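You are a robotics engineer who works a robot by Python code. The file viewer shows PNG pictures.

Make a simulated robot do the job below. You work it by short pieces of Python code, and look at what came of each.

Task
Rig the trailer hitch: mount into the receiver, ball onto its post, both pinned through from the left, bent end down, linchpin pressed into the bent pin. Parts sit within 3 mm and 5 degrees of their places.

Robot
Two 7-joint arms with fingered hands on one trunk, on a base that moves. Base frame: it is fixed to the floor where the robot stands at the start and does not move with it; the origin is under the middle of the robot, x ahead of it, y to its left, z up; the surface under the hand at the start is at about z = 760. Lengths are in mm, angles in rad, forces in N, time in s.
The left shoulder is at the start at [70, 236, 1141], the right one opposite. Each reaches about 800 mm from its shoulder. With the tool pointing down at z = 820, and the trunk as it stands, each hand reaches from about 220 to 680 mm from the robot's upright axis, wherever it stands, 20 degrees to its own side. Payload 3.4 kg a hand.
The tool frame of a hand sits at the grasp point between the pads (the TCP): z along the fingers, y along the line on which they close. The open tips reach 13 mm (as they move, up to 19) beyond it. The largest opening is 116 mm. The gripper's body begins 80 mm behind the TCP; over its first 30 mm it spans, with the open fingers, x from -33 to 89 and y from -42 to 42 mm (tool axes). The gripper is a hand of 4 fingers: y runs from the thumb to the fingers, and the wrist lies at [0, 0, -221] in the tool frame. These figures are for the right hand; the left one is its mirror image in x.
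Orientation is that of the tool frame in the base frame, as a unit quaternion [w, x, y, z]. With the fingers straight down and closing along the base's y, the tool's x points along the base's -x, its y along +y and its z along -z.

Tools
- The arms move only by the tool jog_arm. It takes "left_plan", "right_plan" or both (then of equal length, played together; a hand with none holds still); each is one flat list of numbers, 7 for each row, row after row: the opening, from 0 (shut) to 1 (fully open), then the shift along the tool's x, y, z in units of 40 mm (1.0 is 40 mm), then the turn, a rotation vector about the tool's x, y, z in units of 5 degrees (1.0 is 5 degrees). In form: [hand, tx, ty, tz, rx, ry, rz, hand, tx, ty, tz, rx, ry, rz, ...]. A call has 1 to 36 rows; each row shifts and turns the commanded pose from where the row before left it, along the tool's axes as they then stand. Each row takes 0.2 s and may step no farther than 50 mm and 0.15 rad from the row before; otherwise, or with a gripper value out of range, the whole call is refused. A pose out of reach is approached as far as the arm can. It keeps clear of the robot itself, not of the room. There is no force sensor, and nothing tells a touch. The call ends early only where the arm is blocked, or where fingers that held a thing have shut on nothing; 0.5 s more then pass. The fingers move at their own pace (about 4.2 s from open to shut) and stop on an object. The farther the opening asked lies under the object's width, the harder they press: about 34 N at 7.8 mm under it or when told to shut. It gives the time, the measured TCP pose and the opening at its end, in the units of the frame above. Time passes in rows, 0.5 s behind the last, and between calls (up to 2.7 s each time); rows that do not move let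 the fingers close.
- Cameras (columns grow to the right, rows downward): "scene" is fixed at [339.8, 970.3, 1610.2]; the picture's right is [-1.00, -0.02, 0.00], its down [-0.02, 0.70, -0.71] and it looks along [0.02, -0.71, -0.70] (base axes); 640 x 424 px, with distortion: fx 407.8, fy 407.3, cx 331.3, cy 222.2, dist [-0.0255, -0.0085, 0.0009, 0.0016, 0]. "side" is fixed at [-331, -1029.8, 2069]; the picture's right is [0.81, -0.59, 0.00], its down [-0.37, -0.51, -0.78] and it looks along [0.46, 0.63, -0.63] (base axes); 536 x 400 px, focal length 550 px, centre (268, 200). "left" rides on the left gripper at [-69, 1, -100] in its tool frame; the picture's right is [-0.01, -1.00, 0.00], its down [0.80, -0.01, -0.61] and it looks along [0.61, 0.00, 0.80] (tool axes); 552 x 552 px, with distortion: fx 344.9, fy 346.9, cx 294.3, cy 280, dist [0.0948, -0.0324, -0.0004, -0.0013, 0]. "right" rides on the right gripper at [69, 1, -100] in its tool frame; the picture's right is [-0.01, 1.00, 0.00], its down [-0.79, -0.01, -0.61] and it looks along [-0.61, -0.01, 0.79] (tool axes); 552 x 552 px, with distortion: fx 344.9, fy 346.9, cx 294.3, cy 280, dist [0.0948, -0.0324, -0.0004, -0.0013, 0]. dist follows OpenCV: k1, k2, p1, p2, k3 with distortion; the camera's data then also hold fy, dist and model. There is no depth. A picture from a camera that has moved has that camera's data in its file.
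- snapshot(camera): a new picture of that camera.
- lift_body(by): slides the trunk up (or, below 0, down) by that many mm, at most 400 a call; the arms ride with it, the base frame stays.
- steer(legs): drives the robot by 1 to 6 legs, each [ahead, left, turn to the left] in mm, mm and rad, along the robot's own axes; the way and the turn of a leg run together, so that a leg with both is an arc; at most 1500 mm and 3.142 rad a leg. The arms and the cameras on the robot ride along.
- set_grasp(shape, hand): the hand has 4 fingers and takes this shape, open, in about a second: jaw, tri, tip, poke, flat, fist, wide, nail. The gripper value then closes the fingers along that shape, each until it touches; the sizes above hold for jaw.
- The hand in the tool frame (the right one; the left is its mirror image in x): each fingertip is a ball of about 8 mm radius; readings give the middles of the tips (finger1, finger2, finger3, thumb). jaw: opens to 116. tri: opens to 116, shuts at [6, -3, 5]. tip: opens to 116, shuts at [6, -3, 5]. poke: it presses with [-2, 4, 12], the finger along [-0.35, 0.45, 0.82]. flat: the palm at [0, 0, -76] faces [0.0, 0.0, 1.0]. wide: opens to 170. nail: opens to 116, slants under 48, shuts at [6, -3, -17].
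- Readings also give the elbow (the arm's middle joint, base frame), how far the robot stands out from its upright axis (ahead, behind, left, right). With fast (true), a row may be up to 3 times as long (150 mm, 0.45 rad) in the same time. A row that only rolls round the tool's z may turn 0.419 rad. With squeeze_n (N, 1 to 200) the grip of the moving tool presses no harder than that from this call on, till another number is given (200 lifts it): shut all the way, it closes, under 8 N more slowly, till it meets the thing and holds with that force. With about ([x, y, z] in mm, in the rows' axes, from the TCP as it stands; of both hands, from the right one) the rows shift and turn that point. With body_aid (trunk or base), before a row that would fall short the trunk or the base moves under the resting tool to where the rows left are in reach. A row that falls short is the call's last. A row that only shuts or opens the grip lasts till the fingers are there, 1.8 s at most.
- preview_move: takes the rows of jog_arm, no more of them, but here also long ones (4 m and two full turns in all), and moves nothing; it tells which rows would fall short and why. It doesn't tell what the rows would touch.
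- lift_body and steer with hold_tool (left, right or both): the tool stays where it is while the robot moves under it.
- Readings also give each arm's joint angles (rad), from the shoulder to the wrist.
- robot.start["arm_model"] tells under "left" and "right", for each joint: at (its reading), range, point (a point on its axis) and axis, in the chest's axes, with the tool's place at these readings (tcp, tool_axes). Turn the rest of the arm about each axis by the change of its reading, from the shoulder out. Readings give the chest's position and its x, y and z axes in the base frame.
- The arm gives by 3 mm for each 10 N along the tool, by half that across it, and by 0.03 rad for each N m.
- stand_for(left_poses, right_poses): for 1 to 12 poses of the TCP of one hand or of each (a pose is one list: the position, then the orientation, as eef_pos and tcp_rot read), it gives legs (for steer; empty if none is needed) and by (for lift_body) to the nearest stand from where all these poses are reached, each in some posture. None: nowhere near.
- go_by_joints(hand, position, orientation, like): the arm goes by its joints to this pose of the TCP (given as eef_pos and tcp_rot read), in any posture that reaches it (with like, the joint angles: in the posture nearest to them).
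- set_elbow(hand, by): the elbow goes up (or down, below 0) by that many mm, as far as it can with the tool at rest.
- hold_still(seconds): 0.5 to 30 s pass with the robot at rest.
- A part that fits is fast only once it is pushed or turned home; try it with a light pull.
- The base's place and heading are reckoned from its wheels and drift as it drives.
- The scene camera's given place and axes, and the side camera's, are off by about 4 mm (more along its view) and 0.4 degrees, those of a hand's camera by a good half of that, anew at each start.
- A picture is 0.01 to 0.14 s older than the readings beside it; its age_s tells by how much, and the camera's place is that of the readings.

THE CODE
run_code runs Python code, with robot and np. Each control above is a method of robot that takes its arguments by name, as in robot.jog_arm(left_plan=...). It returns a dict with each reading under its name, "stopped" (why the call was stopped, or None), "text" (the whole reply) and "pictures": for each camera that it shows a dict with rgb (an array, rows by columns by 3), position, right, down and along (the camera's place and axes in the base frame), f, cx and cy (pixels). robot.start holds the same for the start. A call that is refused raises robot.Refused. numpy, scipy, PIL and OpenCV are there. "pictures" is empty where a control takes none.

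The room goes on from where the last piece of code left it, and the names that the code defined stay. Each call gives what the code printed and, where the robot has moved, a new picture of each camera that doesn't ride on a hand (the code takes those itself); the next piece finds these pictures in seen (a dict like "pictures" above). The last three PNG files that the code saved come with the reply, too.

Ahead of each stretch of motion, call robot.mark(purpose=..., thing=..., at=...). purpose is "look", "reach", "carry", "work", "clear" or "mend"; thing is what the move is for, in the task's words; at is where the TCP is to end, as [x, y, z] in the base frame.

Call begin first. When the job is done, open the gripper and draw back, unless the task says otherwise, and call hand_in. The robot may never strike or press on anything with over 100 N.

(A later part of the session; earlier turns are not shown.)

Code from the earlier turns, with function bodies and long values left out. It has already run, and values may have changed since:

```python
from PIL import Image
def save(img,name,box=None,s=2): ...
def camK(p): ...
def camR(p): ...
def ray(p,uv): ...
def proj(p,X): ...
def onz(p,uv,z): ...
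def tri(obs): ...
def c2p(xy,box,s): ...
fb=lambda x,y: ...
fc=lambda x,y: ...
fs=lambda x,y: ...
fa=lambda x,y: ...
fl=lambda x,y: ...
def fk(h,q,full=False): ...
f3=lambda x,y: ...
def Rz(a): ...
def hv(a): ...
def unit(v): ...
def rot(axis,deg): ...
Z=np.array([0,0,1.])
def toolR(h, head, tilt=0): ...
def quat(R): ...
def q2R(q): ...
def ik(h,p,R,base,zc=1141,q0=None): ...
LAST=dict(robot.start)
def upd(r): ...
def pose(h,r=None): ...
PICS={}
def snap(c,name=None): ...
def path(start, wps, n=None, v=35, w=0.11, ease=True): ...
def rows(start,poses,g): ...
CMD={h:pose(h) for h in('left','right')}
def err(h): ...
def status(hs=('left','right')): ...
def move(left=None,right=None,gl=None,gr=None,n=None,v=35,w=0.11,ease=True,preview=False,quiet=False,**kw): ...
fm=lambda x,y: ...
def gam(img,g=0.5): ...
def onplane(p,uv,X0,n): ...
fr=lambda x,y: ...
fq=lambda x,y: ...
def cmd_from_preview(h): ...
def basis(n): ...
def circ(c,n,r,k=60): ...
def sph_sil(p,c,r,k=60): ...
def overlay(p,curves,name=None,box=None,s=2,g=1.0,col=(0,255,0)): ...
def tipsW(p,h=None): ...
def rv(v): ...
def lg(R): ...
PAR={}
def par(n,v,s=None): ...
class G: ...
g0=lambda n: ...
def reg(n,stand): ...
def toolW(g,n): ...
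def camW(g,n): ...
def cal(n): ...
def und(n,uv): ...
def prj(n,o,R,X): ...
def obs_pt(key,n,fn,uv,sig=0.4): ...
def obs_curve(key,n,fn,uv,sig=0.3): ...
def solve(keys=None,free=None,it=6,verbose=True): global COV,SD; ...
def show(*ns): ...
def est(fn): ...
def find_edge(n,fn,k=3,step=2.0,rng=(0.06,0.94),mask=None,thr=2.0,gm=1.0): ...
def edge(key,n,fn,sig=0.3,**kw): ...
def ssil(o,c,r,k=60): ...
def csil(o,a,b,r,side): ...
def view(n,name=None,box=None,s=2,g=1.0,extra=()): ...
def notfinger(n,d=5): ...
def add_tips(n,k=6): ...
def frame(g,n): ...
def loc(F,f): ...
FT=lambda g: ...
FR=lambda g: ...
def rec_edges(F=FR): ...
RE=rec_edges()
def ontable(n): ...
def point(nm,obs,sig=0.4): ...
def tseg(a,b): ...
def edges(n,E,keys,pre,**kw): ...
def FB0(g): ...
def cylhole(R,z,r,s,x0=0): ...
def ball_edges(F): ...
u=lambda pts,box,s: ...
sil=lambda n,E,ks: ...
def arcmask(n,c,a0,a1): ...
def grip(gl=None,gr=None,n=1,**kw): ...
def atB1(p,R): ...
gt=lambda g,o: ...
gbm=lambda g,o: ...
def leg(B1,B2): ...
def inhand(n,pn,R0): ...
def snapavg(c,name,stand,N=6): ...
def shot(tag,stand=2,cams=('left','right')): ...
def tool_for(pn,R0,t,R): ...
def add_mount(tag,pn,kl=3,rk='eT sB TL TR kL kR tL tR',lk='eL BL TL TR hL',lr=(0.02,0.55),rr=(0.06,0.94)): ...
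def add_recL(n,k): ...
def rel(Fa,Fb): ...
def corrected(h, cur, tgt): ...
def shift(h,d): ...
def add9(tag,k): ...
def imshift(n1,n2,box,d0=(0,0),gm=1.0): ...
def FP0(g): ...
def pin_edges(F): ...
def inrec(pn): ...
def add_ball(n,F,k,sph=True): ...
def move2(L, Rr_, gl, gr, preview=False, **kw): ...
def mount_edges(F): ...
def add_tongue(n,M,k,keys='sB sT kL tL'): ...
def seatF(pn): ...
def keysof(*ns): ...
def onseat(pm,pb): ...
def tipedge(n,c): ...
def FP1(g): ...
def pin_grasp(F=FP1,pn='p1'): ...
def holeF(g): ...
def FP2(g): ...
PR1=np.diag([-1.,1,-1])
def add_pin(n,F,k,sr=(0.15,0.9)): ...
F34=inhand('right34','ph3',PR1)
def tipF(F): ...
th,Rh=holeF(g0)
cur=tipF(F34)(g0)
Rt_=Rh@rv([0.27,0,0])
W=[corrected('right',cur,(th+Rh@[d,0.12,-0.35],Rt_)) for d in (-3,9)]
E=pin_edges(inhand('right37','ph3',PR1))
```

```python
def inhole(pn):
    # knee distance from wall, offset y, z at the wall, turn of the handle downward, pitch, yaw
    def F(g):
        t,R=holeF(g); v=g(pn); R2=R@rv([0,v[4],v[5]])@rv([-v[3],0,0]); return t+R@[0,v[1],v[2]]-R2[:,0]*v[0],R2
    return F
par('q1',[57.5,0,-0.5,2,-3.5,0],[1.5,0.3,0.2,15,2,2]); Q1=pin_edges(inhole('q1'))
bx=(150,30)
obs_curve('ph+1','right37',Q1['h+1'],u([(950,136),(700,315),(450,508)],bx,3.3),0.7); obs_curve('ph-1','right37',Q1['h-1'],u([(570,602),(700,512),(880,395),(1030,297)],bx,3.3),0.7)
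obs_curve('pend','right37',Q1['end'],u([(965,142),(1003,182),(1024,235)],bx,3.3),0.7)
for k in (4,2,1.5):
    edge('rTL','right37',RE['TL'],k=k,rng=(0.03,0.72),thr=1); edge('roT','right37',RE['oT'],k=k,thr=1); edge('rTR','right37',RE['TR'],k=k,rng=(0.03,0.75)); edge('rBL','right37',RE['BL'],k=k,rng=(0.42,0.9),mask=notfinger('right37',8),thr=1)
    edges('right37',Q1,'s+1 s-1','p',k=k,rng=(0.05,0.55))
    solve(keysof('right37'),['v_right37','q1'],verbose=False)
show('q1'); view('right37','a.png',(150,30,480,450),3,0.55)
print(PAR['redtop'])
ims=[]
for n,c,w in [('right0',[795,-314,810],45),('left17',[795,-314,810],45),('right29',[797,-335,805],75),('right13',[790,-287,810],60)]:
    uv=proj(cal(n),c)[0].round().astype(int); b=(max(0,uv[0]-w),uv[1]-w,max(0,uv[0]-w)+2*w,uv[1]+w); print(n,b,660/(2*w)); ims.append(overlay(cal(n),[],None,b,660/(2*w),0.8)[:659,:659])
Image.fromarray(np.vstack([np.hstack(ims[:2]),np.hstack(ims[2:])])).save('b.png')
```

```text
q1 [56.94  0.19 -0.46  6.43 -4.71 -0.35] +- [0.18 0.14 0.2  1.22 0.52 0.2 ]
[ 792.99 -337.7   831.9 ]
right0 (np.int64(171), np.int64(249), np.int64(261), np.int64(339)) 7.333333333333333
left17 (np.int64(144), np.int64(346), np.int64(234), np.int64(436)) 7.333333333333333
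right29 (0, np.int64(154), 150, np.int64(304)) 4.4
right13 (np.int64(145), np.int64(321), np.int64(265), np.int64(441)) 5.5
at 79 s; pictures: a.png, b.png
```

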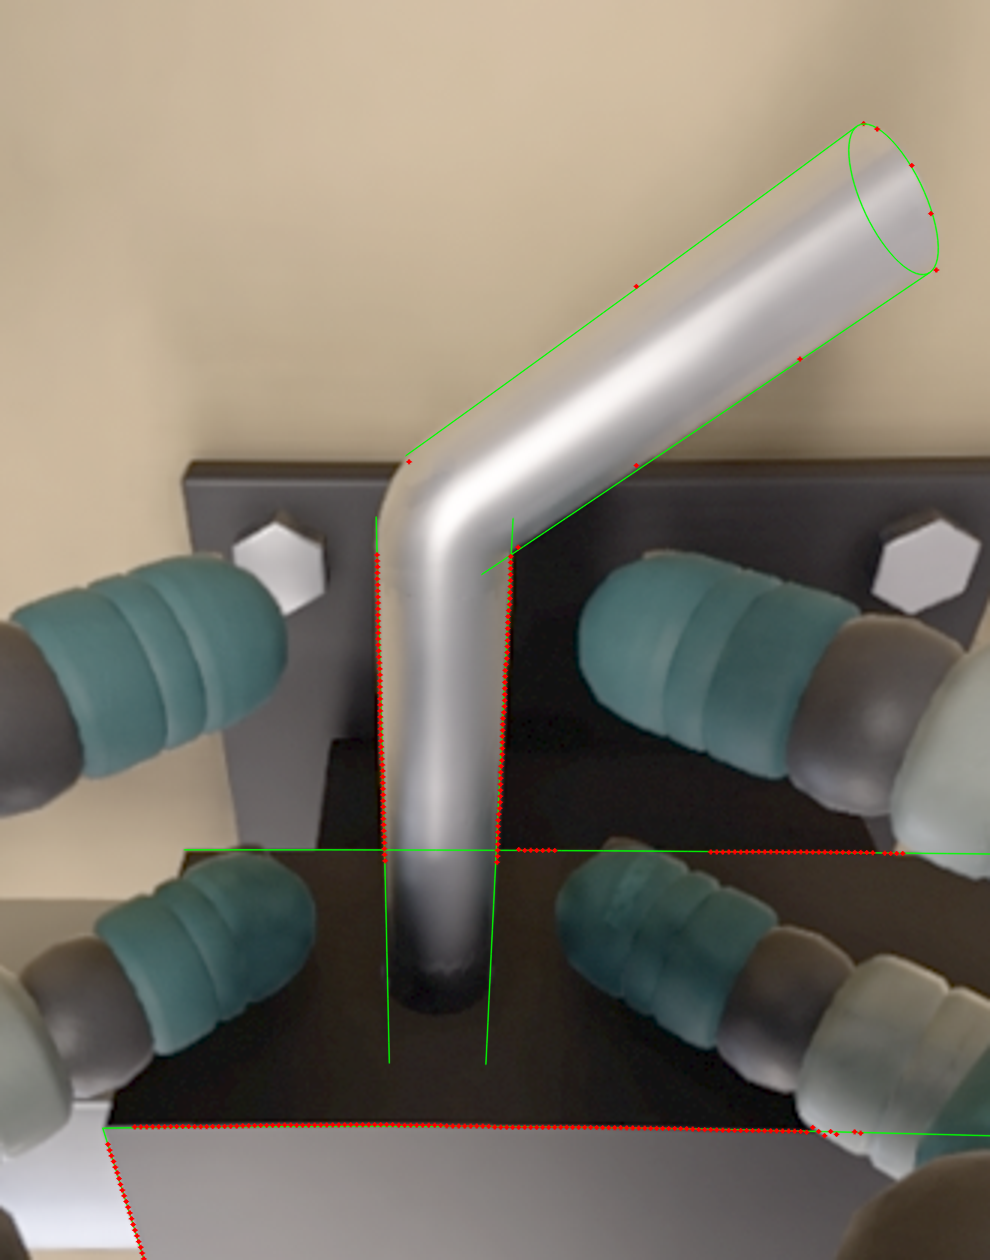

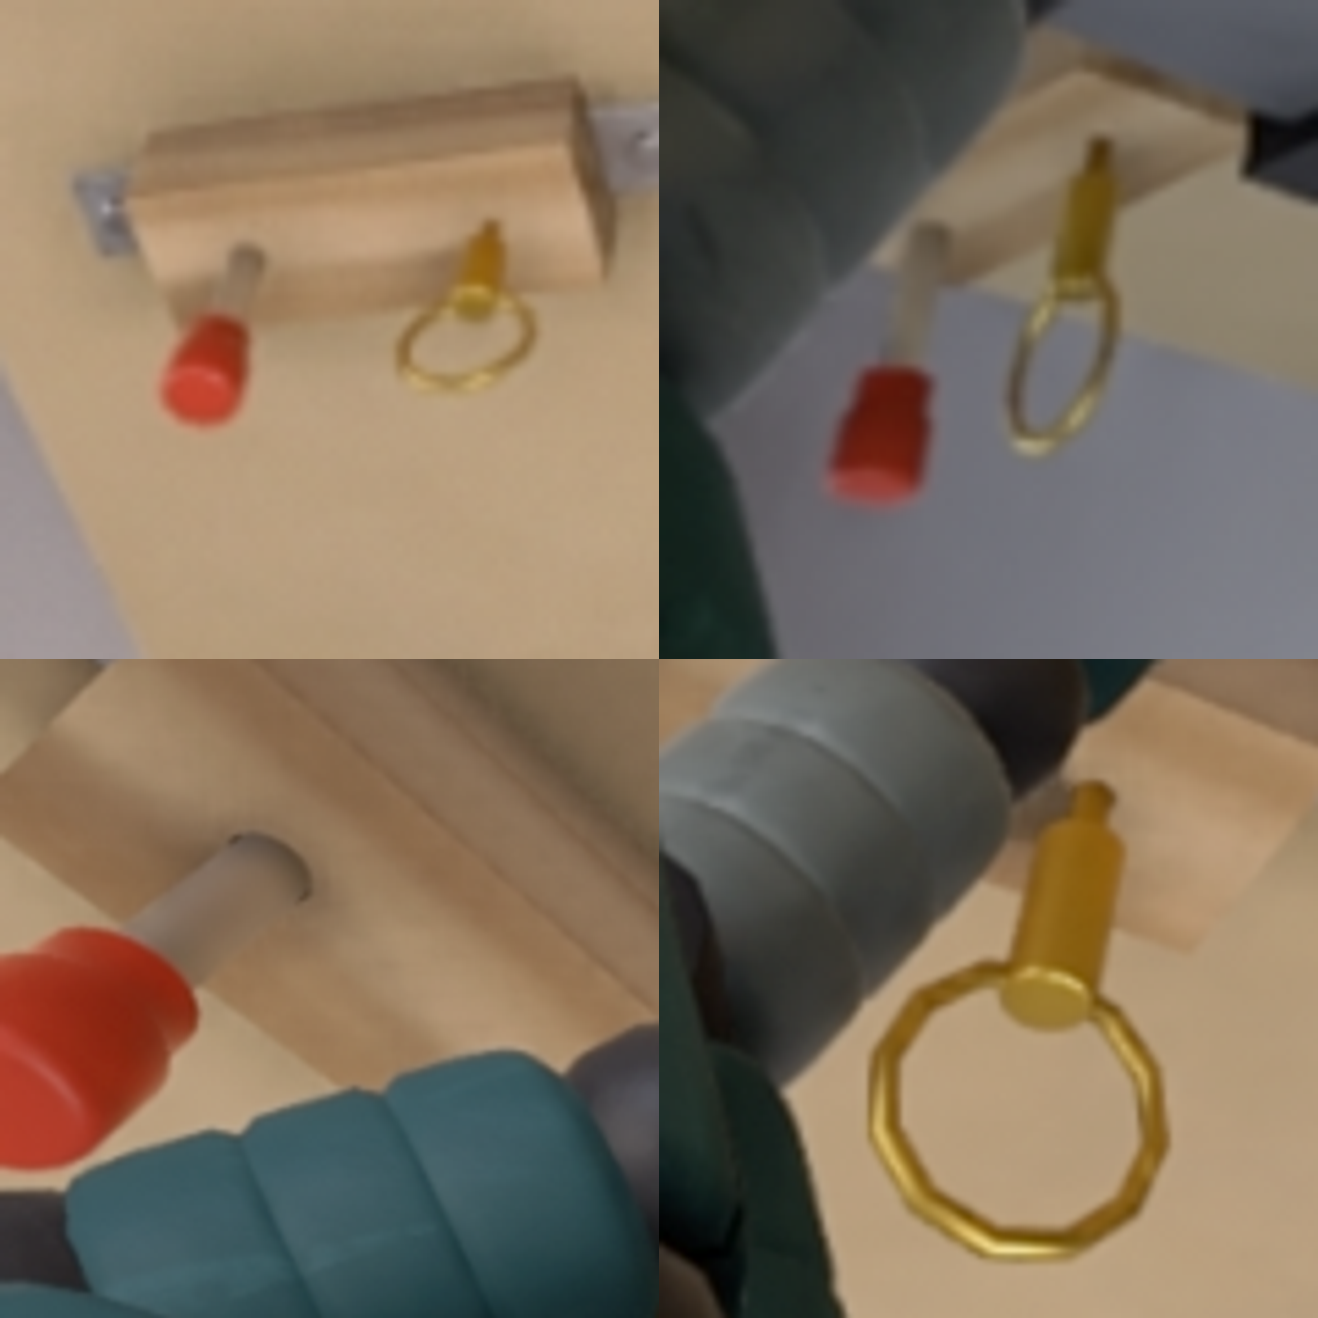

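```python
A=lambda x,y:c2p((x,y),(171,249),22/3); Bq=lambda x,y:c2p((x-659,y),(144,346),22/3); Cq=lambda x,y:c2p((x,y-659),(0,154),4.4); Dq=lambda x,y:c2p((x-659,y-659),(145,321),5.5)
point('redtop',[('left17',Bq(873,488))],0.5)
point('redbase',[('right0',A(248,259)),('left17',Bq(929,232)),('right29',Cq(269,877))],0.7)
point('lintop',[('right0',A(474,301)),('left17',Bq(1075,290)),('right13',Dq(1047,999))],0.5)
point('linbase',[('right0',A(489,229)),('left17',Bq(1100,143)),('right13',Dq(1094,795))],0.7)
point('ringc',[('right0',A(467,340)),('left17',Bq(1061,366)),('right13',Dq(1018,1110))],0.7)
solve(it=2,verbose=True); show('redtop','redbase','lintop','linbase','ringc')
rc=PAR['ringc']
for n,a,b in [('right13',Dq(884,1095),Dq(1153,1128)),('left17',Bq(1015,378),Bq(1107,350)),('right0',A(405,350),A(529,330))]:
    p1,p2=onz(cal(n),a,rc[2]),onz(cal(n),b,rc[2]); print(n,np.linalg.norm(p2-p1),np.degrees(np.arctan2(*(p2-p1)[1::-1])))
def handle_grip(psi=27,rho=22,s=31):
    be=np.radians(PAR['pd'][3]); h=np.array([-np.cos(be),np.sin(be),0]); ps,rh=np.radians([psi,rho])
    z=np.array([np.sin(ps),np.cos(ps)*np.cos(rh),-np.cos(ps)*np.sin(rh)]); x=-unit(h-z*(h@z)); R=np.array([x,np.cross(z,x),z]).T
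    return s*h-R@[19,0,3.3],R
def pinpose(v):
    return inhole('tmp')(lambda n:np.array(v,float) if n=='tmp' else PAR[n])
def comp(a,b): return a[0]+a[1]@b[0],a[1]@b[1]
def inv(a): return -a[1].T@a[0],a[1].T
b=LAST['robot x, y, heading']; BB=(b[0],b[1],np.degrees(b[2]))
def segd(p,a,b):
    t=np.clip((p-a)@(b-a)/((b-a)@(b-a)),0,1); return np.linalg.norm(p-a-t*(b-a))
HG=handle_grip()
for v in [PAR['q1'],[35,0,-.3,20,0,0],[20,0,-.3,50,0,0],[3.5,0,-.3,90,0,0]]:
    p,R=comp(pinpose(v),HG); e,q,m,el=ik('left',p,R,BB,q0=[1,0.7,-1.3,1.7,-1.5,0.8,1]); wr=p-221*R[:,2]
    rim=circ([473,2.6,858],Z,47.5)
    print(p.round(),e,m,q,el,'wrist',wr.round(),'glass',min(min(segd(x,wr,el),segd(x,wr,p)) for x in rim).round(),'lantern',min(segd(np.array([792,230,z]),wr,el) for z in range(760,1140,20)).round(),'cam',(p+R@[-69,0,-100]).round())
```

```text
median rms 0.22 worst [(('left0', 'tip0'), 2.32), (('left0', 'tip1'), 2.23), (('right2', 'tip3'), 2.17), (('left2', 'bsp'), 1.8), (('left2', 'tip0'), 1.75), (('right37', 'ph+1'), 1.51), (('left2', 'tip2'), 1.5), (('left2', 'tip3'), 1.47)]
redtop [ 793.51 -337.72  832.01] +- [0.87 0.81 0.82]
redbase [ 792.77 -337.05  785.41] +- [0.85 0.44 1.  ]
lintop [ 785.43 -282.79  811.75] +- [0.58 0.35 0.58]
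linbase [ 785.13 -282.83  784.87] +- [0.79 0.48 0.83]
ringc [ 785.6  -283.08  824.37] +- [0.77 0.45 0.69]
right13 25.61892282425271 116.41678657332923
left17 21.941982635127456 88.87893494176672
right0 27.06247730638506 101.06034120454927
[749. -11. 827.] 10.5 0.0 [-0.24 -0.4  -0.12  1.92 -2.86  0.64 -0.77] [259. 105. 891.] wrist [563.  72. 912.] glass 57.0 lantern 279.0 cam [694.  89. 868.]
[751. -32. 826.] 7.8 0.0 [ 1.7   0.38 -2.29  1.89 -2.86  0.86  1.97] [ 566.  276. 1157.] wrist [592.  46. 958.] glass 126.0 lantern 220.0 cam [708.  66. 884.]
[745. -48. 811.] 0.0 0.75 [ 1.21  0.54 -1.57  1.66 -2.12  0.89  1.02] [ 540.  312. 1054.] wrist [670.  42. 999.] glass 191.0 lantern 191.0 cam [734.  54. 875.]
[728. -68. 801.] 0.0 0.64 [ 1.22  0.24 -1.49  0.95 -1.24  1.24  0.51] [ 558.  233. 1051.] wrist [786.  42. 984.] glass 223.0 lantern 148.0 cam [757.  41. 847.]
at 79 s; pictures: none, as the robot has not moved
```

```python
for psi,rho,zc in [(27,28,1140),(27,33,1140),(35,30,1140),(35,36,1140),(42,36,1140),(30,28,1080)]:
    HG=handle_grip(psi,rho); print(psi,rho,zc)
    for v in [PAR['q1'],[40,0,-.3,15,0,0],[3.5,0,-.3,90,0,0]]:
        p,R=comp(pinpose(v),HG); e,q,m,el=ik('left',p,R,BB,zc,q0=[1,0.7,-1.3,1.7,-2,0.8,1]); wr=p-221*R[:,2]
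        print('  ',e,m,q,el,'wrist',wr.round(),'glass',min(min(segd(x,wr,el),segd(x,wr,p)) for x in rim).round(),'lantern',min(segd(np.array([792,230,z]),wr,el) for z in range(760,1140,20)).round(),'cam',(p+R@[-69,0,-100]).round())
```

```text
27 28 1140
   17.8 0.0 [-0.2  -0.4  -0.08  1.93 -2.86  0.79 -0.8 ] [272. 105. 889.] wrist [574.  74. 930.] glass 67.0 lantern 268.0 cam [702.  89. 878.]
   5.0 0.0 [ 1.59  0.5  -2.15  1.91 -2.86  0.87  1.71] [ 558.  304. 1130.] wrist [595.  51. 964.] glass 133.0 lantern 221.0 cam [713.  69. 893.]
   0.0 0.55 [ 1.23  0.15 -1.5   0.74 -1.13  1.34  0.34] [ 559.  207. 1051.] wrist [805.  45. 974.] glass 225.0 lantern 148.0 cam [767.  40. 840.]
27 33 1140
   21.6 0.0 [ 0.06  0.21 -0.43  1.93 -2.86  0.88 -0.06] [346. 255. 873.] wrist [585.  76. 944.] glass 107.0 lantern 258.0 cam [710.  88. 885.]
   0.0 0.07 [ 1.08  0.64 -1.55  1.89 -2.79  0.95  1.1 ] [ 517.  338. 1029.] wrist [608.  52. 976.] glass 149.0 lantern 229.0 cam [722.  68. 898.]
   0.0 0.41 [ 1.23  0.01 -1.49  0.46 -1.07  1.46  0.17] [ 556.  170. 1051.] wrist [820.  46. 964.] glass 226.0 lantern 154.0 cam [775.  38. 833.]
35 30 1140
   0.0 0.02 [-0.03  0.13 -0.37  1.92 -2.85  0.74 -0.17] [321. 235. 867.] wrist [589. 102. 923.] glass 107.0 lantern 240.0 cam [717.  96. 868.]
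   0.0 0.01 [ 0.55  0.6  -1.01  1.9  -2.85  0.83  0.69] [447. 337. 945.] wrist [609.  79. 956.] glass 144.0 lantern 236.0 cam [726.  77. 882.]
   0.0 0.63 [ 1.16  0.23 -1.44  0.83 -1.08  1.26  0.31] [ 553.  231. 1036.] wrist [798.  69. 955.] glass 224.0 lantern 131.0 cam [760.  45. 823.]
35 36 1140
   0.0 0.06 [ 0.13  0.34 -0.53  1.91 -2.8   0.8   0.06] [363. 286. 883.] wrist [602. 104. 937.] glass 132.0 lantern 228.0 cam [726.  95. 875.]
   0.0 0.18 [ 0.72  0.65 -1.15  1.87 -2.68  0.83  0.69] [472. 345. 973.] wrist [623.  80. 969.] glass 161.0 lantern 221.0 cam [736.  76. 887.]
   0.0 0.51 [ 1.17  0.11 -1.45  0.58 -0.99  1.39  0.16] [ 554.  198. 1038.] wrist [814.  71. 944.] glass 225.0 lantern 133.0 cam [767.  44. 815.]
42 36 1140
   0.0 0.27 [ 0.22  0.51 -0.64  1.86 -2.59  0.6   0.08] [384. 325. 904.] wrist [613. 125. 923.] glass 151.0 lantern 208.0 cam [736. 100. 864.]
   0.0 0.31 [ 0.6   0.65 -1.02  1.83 -2.55  0.69  0.49] [453. 349. 958.] wrist [632. 102. 954.] glass 166.0 lantern 205.0 cam [744.  82. 874.]
   0.0 0.63 [ 1.11  0.23 -1.4   0.75 -0.96  1.27  0.18] [ 547.  230. 1023.] wrist [800.  90. 929.] glass 225.0 lantern 119.0 cam [757.  47. 803.]
30 28 1080
   18.3 0.0 [ 0.04  0.14 -0.36  2.06 -2.86  0.94 -0.1 ] [339. 237. 809.] wrist [578.  84. 926.] glass 89.0 lantern 259.0 cam [707.  92. 873.]
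   0.0 0.07 [ 1.1   0.7  -1.47  2.02 -2.79  0.99  1.13] [513. 353. 981.] wrist [598.  61. 960.] glass 135.0 lantern 234.0 cam [717.  72. 888.]
   0.0 0.67 [ 1.32  0.27 -1.5   0.96 -1.06  1.32  0.47] [ 565.  241. 1015.] wrist [801.  54. 968.] glass 225.0 lantern 133.0 cam [763.  42. 835.]
at 79 s; pictures: none, as the robot has not moved
```

```python
Sd=cal('side0'); f5=lambda x,y:c2p((x,y),(120,90),5)
la=tri([(Sd,f3(948,16)),(cal('scene0'),(125,131))])[0]; lb=onz(cal('right1'),fl(742,420),768); print(la,lb)
nn=unit(np.r_[(la-Sd['position'])[:2],0])
for nm,a,b in [('cage top',(893,165),(1062,160)),('cage plate',(889,262),(1050,262)),('tank top',(903,365),(1022,365)),('tank low',(895,470),(1015,470))]:
    p1,p2=onplane(Sd,f5(*a),la,nn),onplane(Sd,f5(*b),la,nn); print(nm,p1,np.linalg.norm(p1[:2]-la[:2]))
for psi,rho in [(42,28),(46,28),(46,33),(50,28),(50,22)]:
    HG=handle_grip(psi,rho,28); print(psi,rho)
    for v in [PAR['q1'],[40,0,-.3,15,0,0],[3.5,0,-.3,90,0,0]]:
        p,R=comp(pinpose(v),HG); e,q,m,el=ik('left',p,R,BB,1140,q0=[1,0.7,-1.3,1.7,-2,0.8,1]); wr=p-221*R[:,2]
        print('  ',e,m,q,el,'wrist',wr.round(),'glass',min(min(segd(x,wr,el),segd(x,wr,p)) for x in rim).round(),'lantern',[segd(np.array([790,230,z]),wr,el).round() for z in (900,990,1060)],'cam',(p+R@[-69,0,-100]).round())
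    g1=comp(pinpose(PAR['q1']),HG); pre=(g1[0]-30*g1[1][:,2],g1[1])
    ps=path(CMD['left'],[pre],14)+[g1]+[comp(pinpose([57-53.5*s,0,0,6+84*s*s,0,0]),HG) for s in np.linspace(0.1,1,12)]
    print(robot.preview_move(left_plan=rows(CMD['left'],ps,0.2))['text'])
```

```text
[ 785.03  234.9  1138.23] [773.19 230.19 768.  ]
cage top [ 740.53  274.19 1062.04] 59.363100755631066
cage plate [740.22 274.47 980.8 ] 59.78653524874739
tank top [750.06 265.78 890.59] 46.662482798628496
tank low [747.87 267.71 792.12] 49.581260445373545
42 28
   0.0 0.29 [-0.03  0.18 -0.35  1.87 -2.57  0.64 -0.34] [322. 250. 869.] wrist [596. 120. 906.] glass 118.0 lantern [np.float64(223.0), np.float64(239.0), np.float64(271.0)] cam [725. 100. 856.]
   0.0 0.12 [ 0.42  0.58 -0.87  1.87 -2.75  0.67  0.5 ] [422. 336. 928.] wrist [612.  98. 939.] glass 145.0 lantern [np.float64(225.0), np.float64(227.0), np.float64(252.0)] cam [731.  81. 869.]
   0.0 0.73 [ 1.08  0.33 -1.36  0.98 -1.1   1.14  0.35] [ 542.  259. 1021.] wrist [781.  86. 944.] glass 222.0 lantern [np.float64(137.0), np.float64(125.0), np.float64(153.0)] cam [748.  47. 814.]
left hand would fall short: row 9, 10, 11, 12, 13, 14, 15, 16, 17, 18, 19, 20 (row 9: joint 5 at its end (1 is at the shoulder); short by 9.0 mm and 0.105 rad; another posture of the arm reaches the last pose; with body_aid the robot looks for a place from which the rows are in reach)
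left fingertips at the last pose, as now bent (base frame): [[706.0, -58.0, 786.0], [709.0, -84.0, 813.0], [744.0, -90.0, 806.0], [743.0, -64.0, 778.0]]
46 28
   0.0 0.45 [ 0.03  0.31 -0.42  1.83 -2.41  0.55 -0.35] [339. 282. 877.] wrist [604. 131. 898.] glass 134.0 lantern [np.float64(211.0), np.float64(230.0), np.float64(266.0)] cam [732. 102. 851.]
   0.0 0.27 [ 0.35  0.55 -0.77  1.84 -2.59  0.62  0.29] [409. 331. 918.] wrist [619. 110. 931.] glass 151.0 lantern [np.float64(211.0), np.float64(217.0), np.float64(246.0)] cam [738.  83. 862.]
   0.0 0.77 [ 1.04  0.36 -1.32  1.02 -1.08  1.1   0.33] [ 535.  268. 1012.] wrist [774.  95. 934.] glass 221.0 lantern [np.float64(128.0), np.float64(124.0), np.float64(158.0)] cam [744.  47. 806.]
left hand would fall short: row 9, 10, 11, 12, 13, 14, 15, 16, 17, 18, 19 (row 9: joint 5 at its end (1 is at the shoulder); short by 14.0 mm and 0.157 rad; another posture of the arm reaches the last pose; with body_aid the robot looks for a place from which the rows are in reach)
left fingertips at the last pose, as now bent (base frame): [[706.0, -61.0, 785.0], [709.0, -85.0, 814.0], [744.0, -90.0, 807.0], [742.0, -66.0, 777.0]]
46 33
   0.0 0.43 [ 0.14  0.44 -0.54  1.83 -2.43  0.55 -0.17] [365. 311. 892.] wrist [612. 133. 909.] glass 148.0 lantern [np.float64(203.0), np.float64(218.0), np.float64(253.0)] cam [737. 101. 855.]
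   0.0 0.35 [ 0.47  0.61 -0.88  1.83 -2.51  0.63  0.33] [431. 343. 937.] wrist [629. 111. 940.] glass 162.0 lantern [np.float64(204.0), np.float64(206.0), np.float64(233.0)] cam [744.  82. 866.]
   0.0 0.71 [ 1.06  0.31 -1.35  0.91 -1.    1.17  0.24] [ 540.  254. 1014.] wrist [786.  97. 926.] glass 223.0 lantern [np.float64(123.0), np.float64(122.0), np.float64(158.0)] cam [749.  46. 802.]
left hand would fall short: row 9, 10, 11, 12, 13 (row 9: joint 5 at its end (1 is at the shoulder); short by 8.0 mm and 0.087 rad; another posture of the arm reaches the last pose; with body_aid the robot looks for a place from which the rows are in reach)
left fingertips at the last pose, as now bent (base frame): [[706.0, -60.0, 784.0], [709.0, -84.0, 814.0], [743.0, -91.0, 806.0], [742.0, -68.0, 776.0]]
50 28
   0.0 0.66 [ 0.09  0.4  -0.48  1.78 -2.2   0.47 -0.44] [354. 303. 887.] wrist [613. 141. 890.] glass 148.0 lantern [np.float64(198.0), np.float64(222.0), np.float64(261.0)] cam [739. 103. 845.]
   0.0 0.44 [ 0.35  0.57 -0.78  1.8  -2.43  0.53  0.15] [411. 336. 922.] wrist [627. 120. 922.] glass 158.0 lantern [np.float64(198.0), np.float64(208.0), np.float64(240.0)] cam [744.  85. 856.]
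   0.0 0.79 [ 0.99  0.39 -1.29  1.06 -1.06  1.05  0.29] [ 528.  276. 1002.] wrist [767. 104. 923.] glass 219.0 lantern [np.float64(121.0), np.float64(126.0), np.float64(166.0)] cam [739.  47. 798.]
left hand would fall short: row 8, 9, 10, 11, 12, 13, 14, 15, 16 (row 8: joint 5 at its end (1 is at the shoulder); short by 5.0 mm and 0.052 rad; another posture of the arm reaches the last pose; with body_aid the robot looks for a place from which the rows are in reach)
left fingertips at the last pose, as now bent (base frame): [[705.0, -63.0, 783.0], [709.0, -85.0, 813.0], [744.0, -89.0, 807.0], [742.0, -68.0, 776.0]]
50 22
   0.0 0.72 [ 0.03  0.34 -0.44  1.77 -2.14  0.42 -0.57] [339. 290. 879.] wrist [605. 140. 877.] glass 138.0 lantern [np.float64(207.0), np.float64(235.0), np.float64(275.0)] cam [734. 103. 840.]
   0.0 0.4 [ 0.21  0.46 -0.63  1.81 -2.46  0.53  0.01] [382. 313. 898.] wrist [617. 119. 911.] glass 144.0 lantern [np.float64(206.0), np.float64(220.0), np.float64(254.0)] cam [738.  86. 851.]
   0.0 0.84 [ 0.96  0.44 -1.27  1.17 -1.16  0.98  0.39] [ 523.  289. 1000.] wrist [753. 102. 929.] glass 215.0 lantern [np.float64(129.0), np.float64(131.0), np.float64(168.0)] cam [733.  48. 803.]
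left hand would fall short: row 8, 9, 10, 11, 12, 13, 14, 15, 16, 17, 18, 19, 20, 21 (row 8: joint 5 at its end (1 is at the shoulder); short by 11.0 mm and 0.122 rad; another posture of the arm reaches the last pose; with body_aid the robot looks for a place from which the rows are in reach)
left fingertips at the last pose, as now bent (base frame): [[705.0, -63.0, 782.0], [708.0, -86.0, 812.0], [744.0, -88.0, 807.0], [742.0, -66.0, 777.0]]
at 79 s; pictures: scene, side
```

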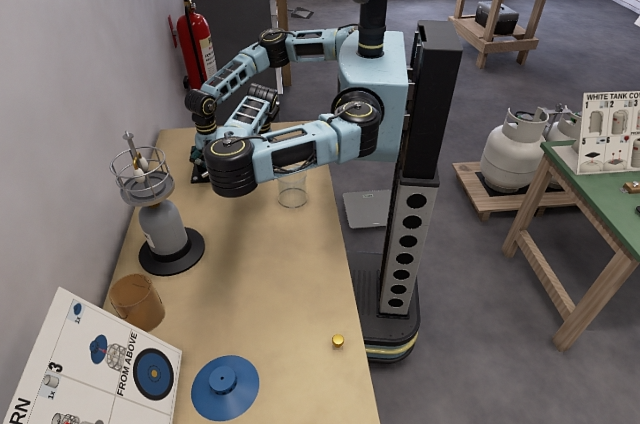

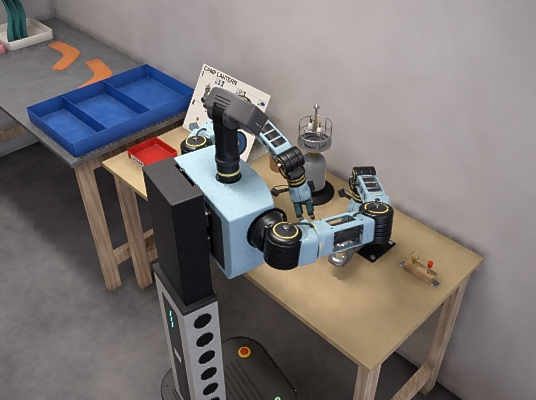

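```python
HG=handle_grip(35,60,28)
for v in [PAR['q1'],[35,0,-.3,15,0,0],[11,0,-.3,54,0,0]]:
    p,R=comp(pinpose(v),HG); e,q,m,el=ik('left',p,R,BB,1140,q0=[1,0.7,-1.3,1.7,-2,0.8,1]); wr=p-221*R[:,2]
    print('  ',p.round(),e,m,q,el,'wrist',wr.round(),'lantern',[segd(np.array([785,232,z]),wr,el).round() for z in (900,990,1060)],'cam',(p+R@[-69,0,-100]).round())
g1=comp(pinpose(PAR['q1']),HG); pre=(g1[0]-28*g1[1][:,2],g1[1])
ps=path(CMD['left'],[pre],12)+[g1]+[comp(pinpose([57-46*s,0,0,6+48*s*s,0,0]),HG) for s in np.linspace(0.1,1,12)]
print(robot.preview_move(left_plan=rows(CMD['left'],ps,0.2))['text'])
redax=(PAR['redtop']+PAR['redbase'])[:2]/2
Rr=toolR('right',50,68); red_g=(np.r_[redax,825]-Rr@[-19,0,3.5],Rr); red_pre=(red_g[0]-60*Rr[:,2],Rr); print(red_g[0],red_pre[0])
print(ik('right',*red_g,BB,1140,q0=[0.7,1.1,-1,1.5,-0.8,0.5,0.3]),ik('right',*red_pre,BB,1140,q0=[0.7,1.1,-1,1.5,-0.8,0.5,0.3]))
WR=[shift('right',Rh@[-2,0,48]),(np.array([716,-200,885.]),toolR('right',190)),(np.array([722,-330,885.]),toolR('right',95,15)),red_pre]
PR=path(CMD['right'],WR,None,30,0.14); print(len(PR))
print(robot.preview_move(right_plan=rows(CMD['right'],PR[1::2]+[red_pre,red_g],0.24))['text'])
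```

```text
[754. -17. 825.] 0.0 0.7 [ 0.95  0.74 -1.32  1.77 -2.17  0.7   0.34] [ 494.  363. 1018.] wrist [663. 112. 980.] lantern [np.float64(188.0), np.float64(168.0), np.float64(184.0)] cam [764.  88. 887.]
   [756. -38. 827.] 0.0 0.88 [ 1.14  0.62 -1.45  1.64 -1.93  0.8   0.35] [ 527.  334. 1045.] wrist [ 692.   81. 1002.] lantern [np.float64(196.0), np.float64(162.0), np.float64(168.0)] cam [776.  63. 892.]
   [747. -64. 805.] 0.0 0.65 [ 1.18  0.25 -1.42  0.86 -1.14  1.22 -0.06] [ 555.  236. 1042.] wrist [802.  72. 970.] lantern [np.float64(155.0), np.float64(124.0), np.float64(139.0)] cam [800.  42. 835.]
every row is in reach
left fingertips at the last pose, as now bent (base frame): [[737.0, -45.0, 787.0], [723.0, -69.0, 812.0], [754.0, -86.0, 816.0], [771.0, -63.0, 790.0]]
[ 786.48 -345.32  808.69] [ 750.72 -387.94  831.17]
(0.0, array([ 0.61,  0.94, -0.87,  1.11, -0.62,  0.82, -0.12]), 1.08, array([ 373., -473., 1004.])) (0.0, array([ 0.52,  1.11, -0.83,  1.22, -0.52,  0.87, -0.15]), 1.14, array([ 340., -499., 1028.]))
35
every row is in reach
right fingertips at the last pose, as now bent (base frame): [[755.0, -350.0, 797.0], [764.0, -338.0, 832.0], [797.0, -367.0, 833.0], [788.0, -377.0, 797.0]]
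at 79 s; pictures: scene, side
```

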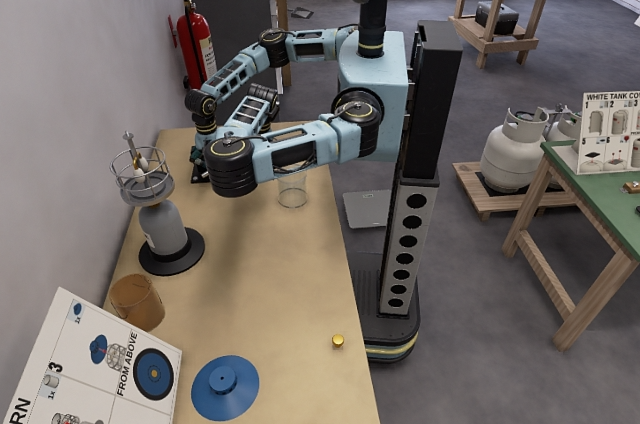

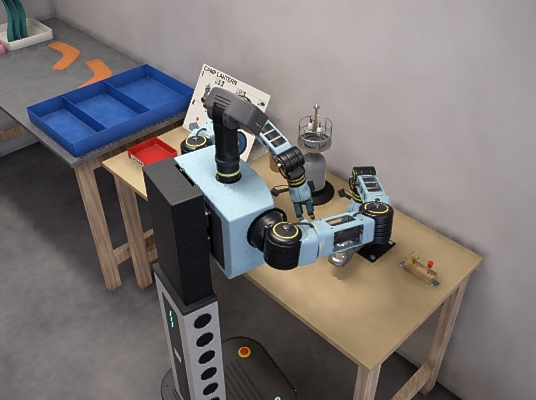

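```python
for ph,al in [(10,60),(20,60),(30,60),(40,60),(10,68),(20,68),(30,68),(40,68)]:
    Rr=toolR('right',ph+180,-al); red_g=(np.r_[redax,825]-Rr@[-19,0,3.5],Rr); red_pre=(red_g[0]-60*Rr[:,2],Rr)
    print(ph,al,ik('right',*red_g,BB,1140,q0=[0.7,1.0,-1,1.5,-1.2,0.5,-2.4]))
    WR=[shift('right',Rh@[-2,0,48]),(np.array([722,-230,890.]),toolR('right',245,-10)),red_pre]
    PR=path(CMD['right'],WR,None,30,0.13)
    print('   ',len(PR),robot.preview_move(right_plan=rows(CMD['right'],PR+[red_g,(red_g[0]+[0,0,45],Rr)],0.24))['text'].split('\n')[0])
```

```text
10 60 (0.0, array([ 0.23,  0.88, -0.46,  1.79, -2.61,  0.58, -1.16]), 0.25, array([ 322., -466.,  968.]))
    19 every row is in reach
20 60 (0.0, array([ 0.38,  1.03, -0.66,  1.71, -2.17,  0.4 , -1.49]), 0.69, array([ 332., -490., 1005.]))
    18 every row is in reach
30 60 (0.0, array([ 0.54,  1.09, -0.83,  1.6 , -1.49,  0.38, -2.15]), 0.85, array([ 344., -497., 1025.]))
    17 every row is in reach
40 60 (0.0, array([ 0.42,  0.92, -0.51,  1.45, -1.36,  0.7 , -2.54]), 0.47, array([ 349., -474.,  989.]))
    16 every row is in reach
10 68 (0.0, array([ 1.33,  1.15, -1.97,  1.79, -0.55, -0.47, -2.63]), 0.38, array([ 381., -506., 1098.]))
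    19 every row is in reach
20 68 (0.0, array([ 0.17,  0.92, -0.43,  1.7 , -2.07,  0.3 , -1.75]), 0.8, array([ 310., -472.,  972.]))
    19 every row is in reach
30 68 (0.0, array([ 0.2 ,  0.86, -0.34,  1.58, -1.46,  0.48, -2.45]), 0.55, array([ 317., -464.,  964.]))
    18 every row is in reach
40 68 (0.0, array([ 0.26,  0.75, -0.23,  1.42, -1.35,  0.78, -2.73]), 0.27, array([ 336., -445.,  949.]))
    17 every row is in reach
at 79 s; pictures: scene, side
```

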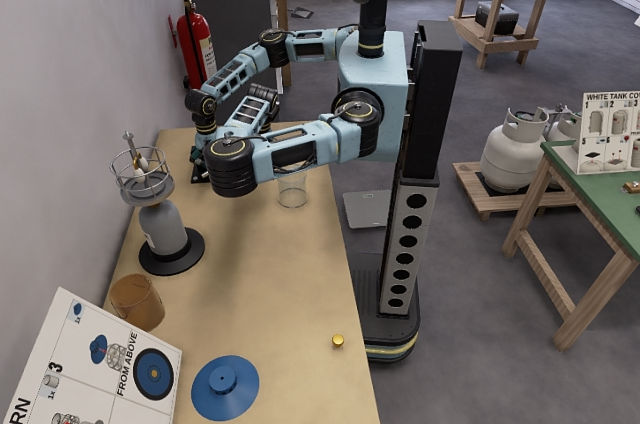

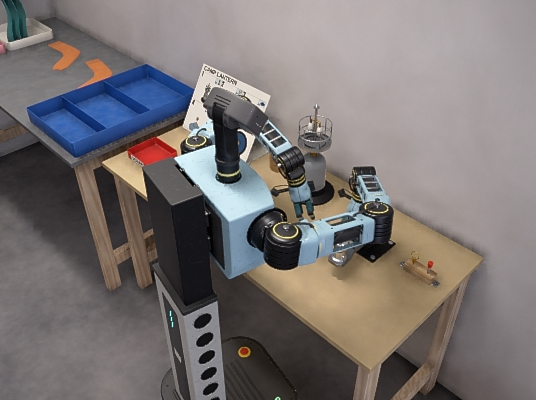

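```python
Rr=toolR('right',212,-66); red_g=(np.r_[redax,825]-Rr@[-19,0,3.5],Rr); red_pre=(red_g[0]-60*Rr[:,2],Rr)
move(right=[shift('right',Rh@[-2,0,48])],n=4)
shot('38')
par('q2',PAR['q1'],[3,0.3,0.2,15,2,2]); Q2=pin_edges(inhole('q2'))
for k in (3,2,1.5):
    edges('right38',RE,'TL TR oT','r',k=k,rng=(0.03,0.6),thr=1,mask=notfinger('right38',10)); edges('right38',Q2,'s+1 s-1','p',k=k,rng=(0.05,0.55),mask=notfinger('right38',6)); edges('right38',Q2,'h+1 h-1','p',k=k,rng=(0.15,0.9),sig=0.7)
    edges('left38',Q2,'s+1 s-1','p',k=min(k,2),rng=(0.3,0.7),sig=0.5); edge('rBL','left38',RE['BL'],k=2,rng=(0.03,0.45),thr=1); edge('roL','left38',RE['oL'],k=2,thr=1)
    solve(keysof('right38','left38'),['v_right38','v_left38','q2'],verbose=False)
show('q1','q2'); view('right38','a.png',(150,30,480,450),3,0.55); view('left38','b.png',(200,240,460,450),5,0.6)
```

```text
right pos [724.6 -74.8 866.9] err [ 1.12 -0.36 -0.41] rot err [0.06 0.1  0.08] w 27.5 q [ 1.56  0.22 -1.71  1.28 -1.54  1.43 -2.3 ] elbow [ 535.7 -310.2 1131.1]
t 80.0 stopped None chest [213.7, -19.4, 1139.4]
q1 [57.05  0.18 -0.47  6.33 -4.6  -0.34] +- None
q2 [56.67  1.01 -0.44  8.76 -5.31  0.96] +- [0.38 0.22 0.19 2.94 0.78 0.24]
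at 80 s; pictures: scene, side, a.png, b.png
```

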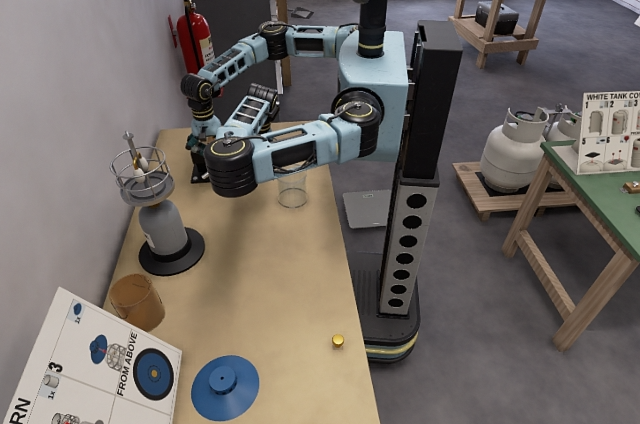

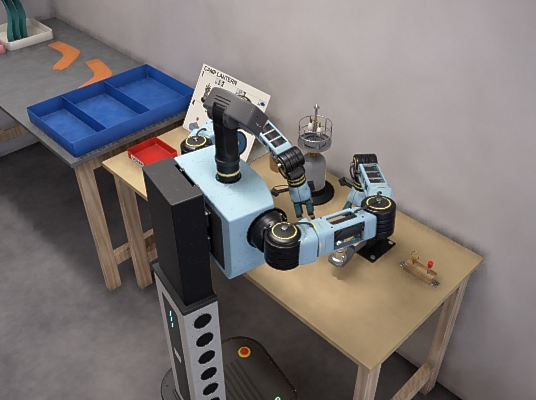

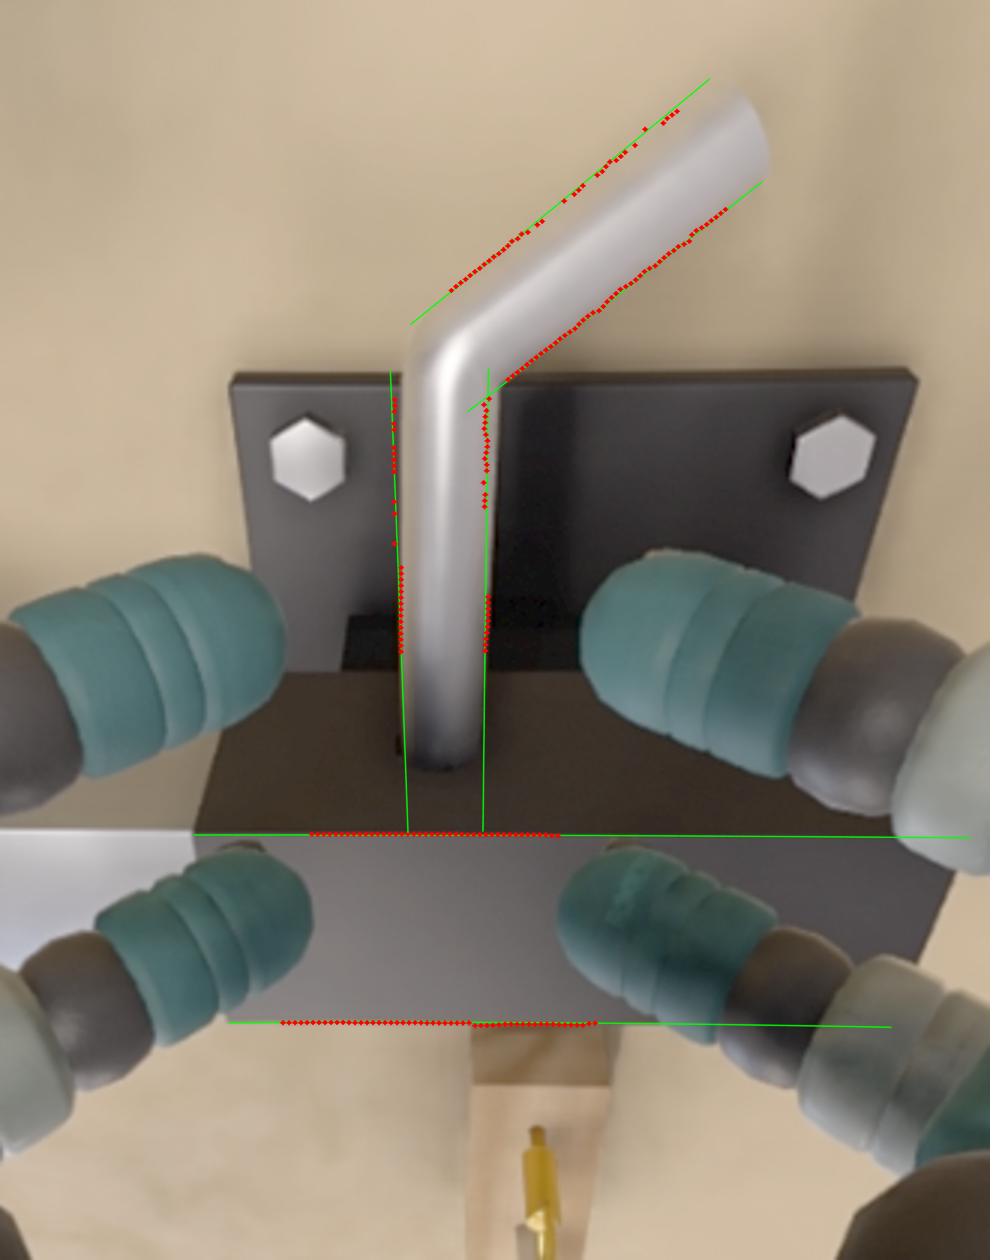

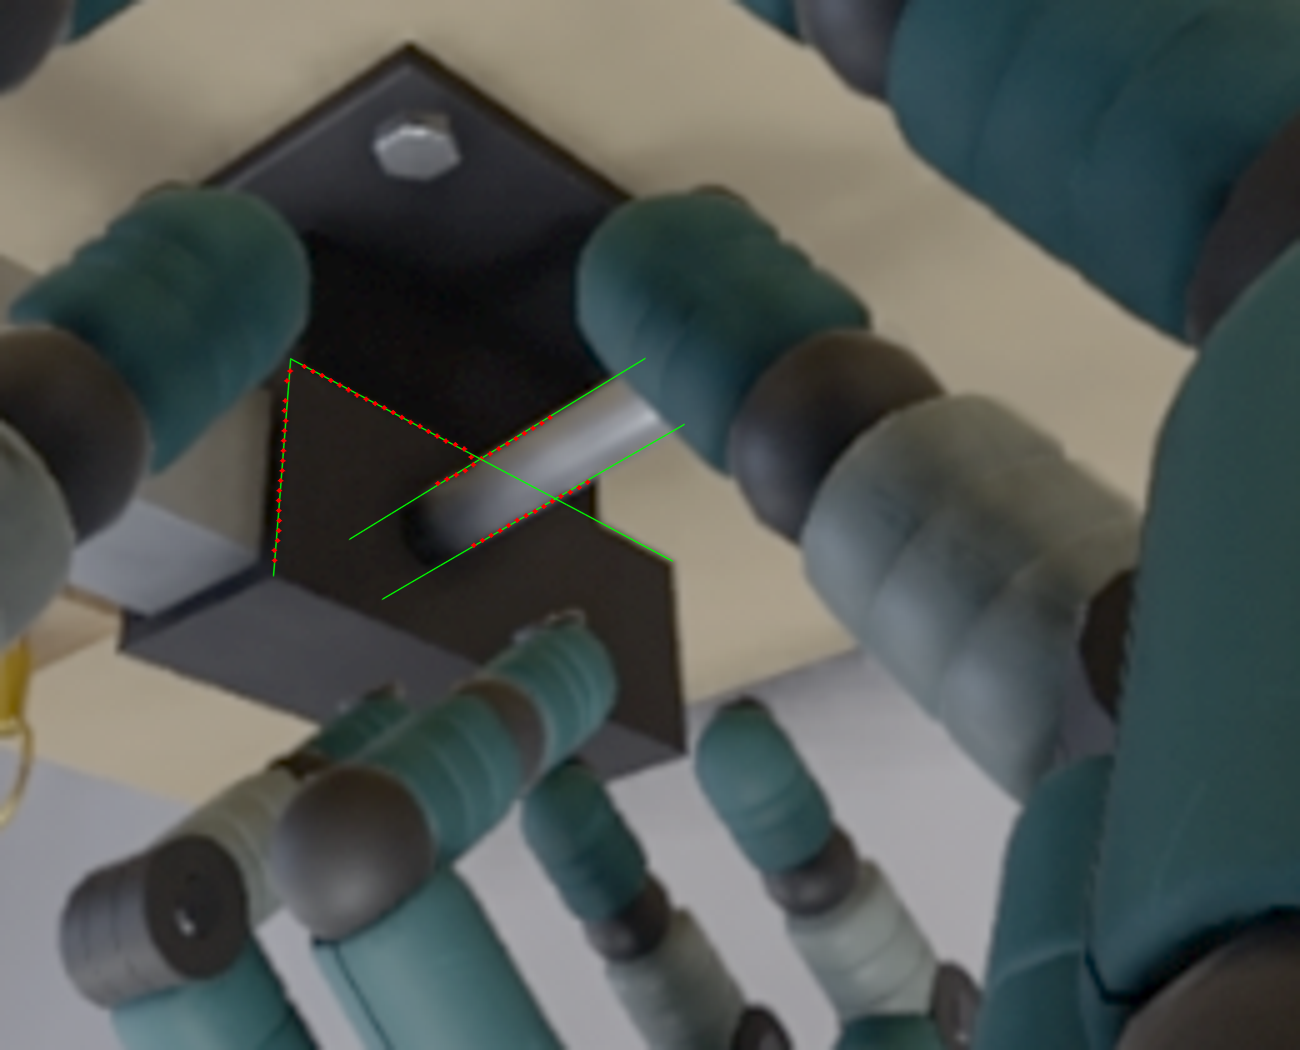

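```python
PAR['q2']=PAR['q1']+[0,0,0,2,-0.3,-1]
for k in (3,2,1.5):
    edges('right38',Q2,'s+1 s-1','p',k=k,rng=(0.05,0.55),mask=notfinger('right38',6)); edges('right38',Q2,'h+1 h-1','p',k=k,rng=(0.15,0.9),sig=0.7)
    solve(keysof('right38','left38'),['v_right38','v_left38','q2'],verbose=False)
show('q2')
g1=comp(pinpose(PAR['q2']),HG); pre=(g1[0]-26*g1[1][:,2],g1[1])
PR=path(CMD['right'],[(np.array([722,-230,892.]),toolR('right',245,-10)),red_pre],None,34,0.13)
PL=[CMD['left']]*4+path(CMD['left'],[pre],None,25,0.12)
for i in range(0,max(len(PL),len(PR)),2):
    a=PL[min(i,len(PL)-1)]; b=PR[min(i,len(PR)-1)]
    A_=[a[0]+a[1]@v for v in [(0,0,0),(0,0,-221),(-80,0,-100)]]; B_=[b[0]+b[1]@v for v in [(0,0,0),(0,0,-221),(80,0,-100)]]
    print(i,min(np.linalg.norm(x-y) for x in A_ for y in B_).round(),end='; ')
move2(PL,PR,0.27,0.24,preview=True)
robot.mark(purpose='reach',thing='bent end of the bent pin',at=[float(x) for x in g1[0]])
move2(PL,PR,0.27,0.24)
shot('39',2,('left','right','side'))
overlay(cal('left39'),sil('left39',Q2,'s+1 s-1 h+1 h-1 end')+sil('left39',RE,'oL TL BL'),'a.png',None,2,0.6); save(PICS['right39']['rgb'],'b.png')
```

```text
q2 [56.96  0.53 -0.47  3.   -5.05 -1.35] +- [0.38 0.22 0.19 3.84 0.76 0.26]
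0 159.0; 2 203.0; 4 259.0; 6 297.0; 8 328.0; 10 353.0; 12 370.0; 14 372.0; 16 368.0; 18 364.0; 20 363.0; 21 every row is in reach
left fingertips at the last pose, as now bent (base frame): [[752.0, 18.0, 826.0], [724.0, -8.0, 830.0], [742.0, -25.0, 856.0], [771.0, -1.0, 853.0]]
right fingertips at the last pose, as now bent (base frame): [[755.0, -387.0, 893.0], [742.0, -395.0, 858.0], [719.0, -358.0, 858.0], [732.0, -349.0, 892.0]]
left pos [745.6  -1.6 844. ] err [ 0.78  0.18 -0.43] rot err [ 0.23 -0.35 -0.11] w 31.2 q [ 1.66  0.75 -2.15  1.88 -2.38  0.33  0.99] elbow [ 521.4  364.5 1144. ]
right pos [ 750.4 -363.9  867.3] err [-0.1   0.13 -0.89] rot err [ 0.28  0.19 -0.1 ] w 27.5 q [ 0.53  1.35 -0.97  1.73 -0.48  0.24 -3.03] elbow [ 301.  -525.3 1077.6]
t 85.5 stopped None chest [213.2, -22.1, 1140.7]
at 86 s; pictures: scene, side, a.png, b.png
```

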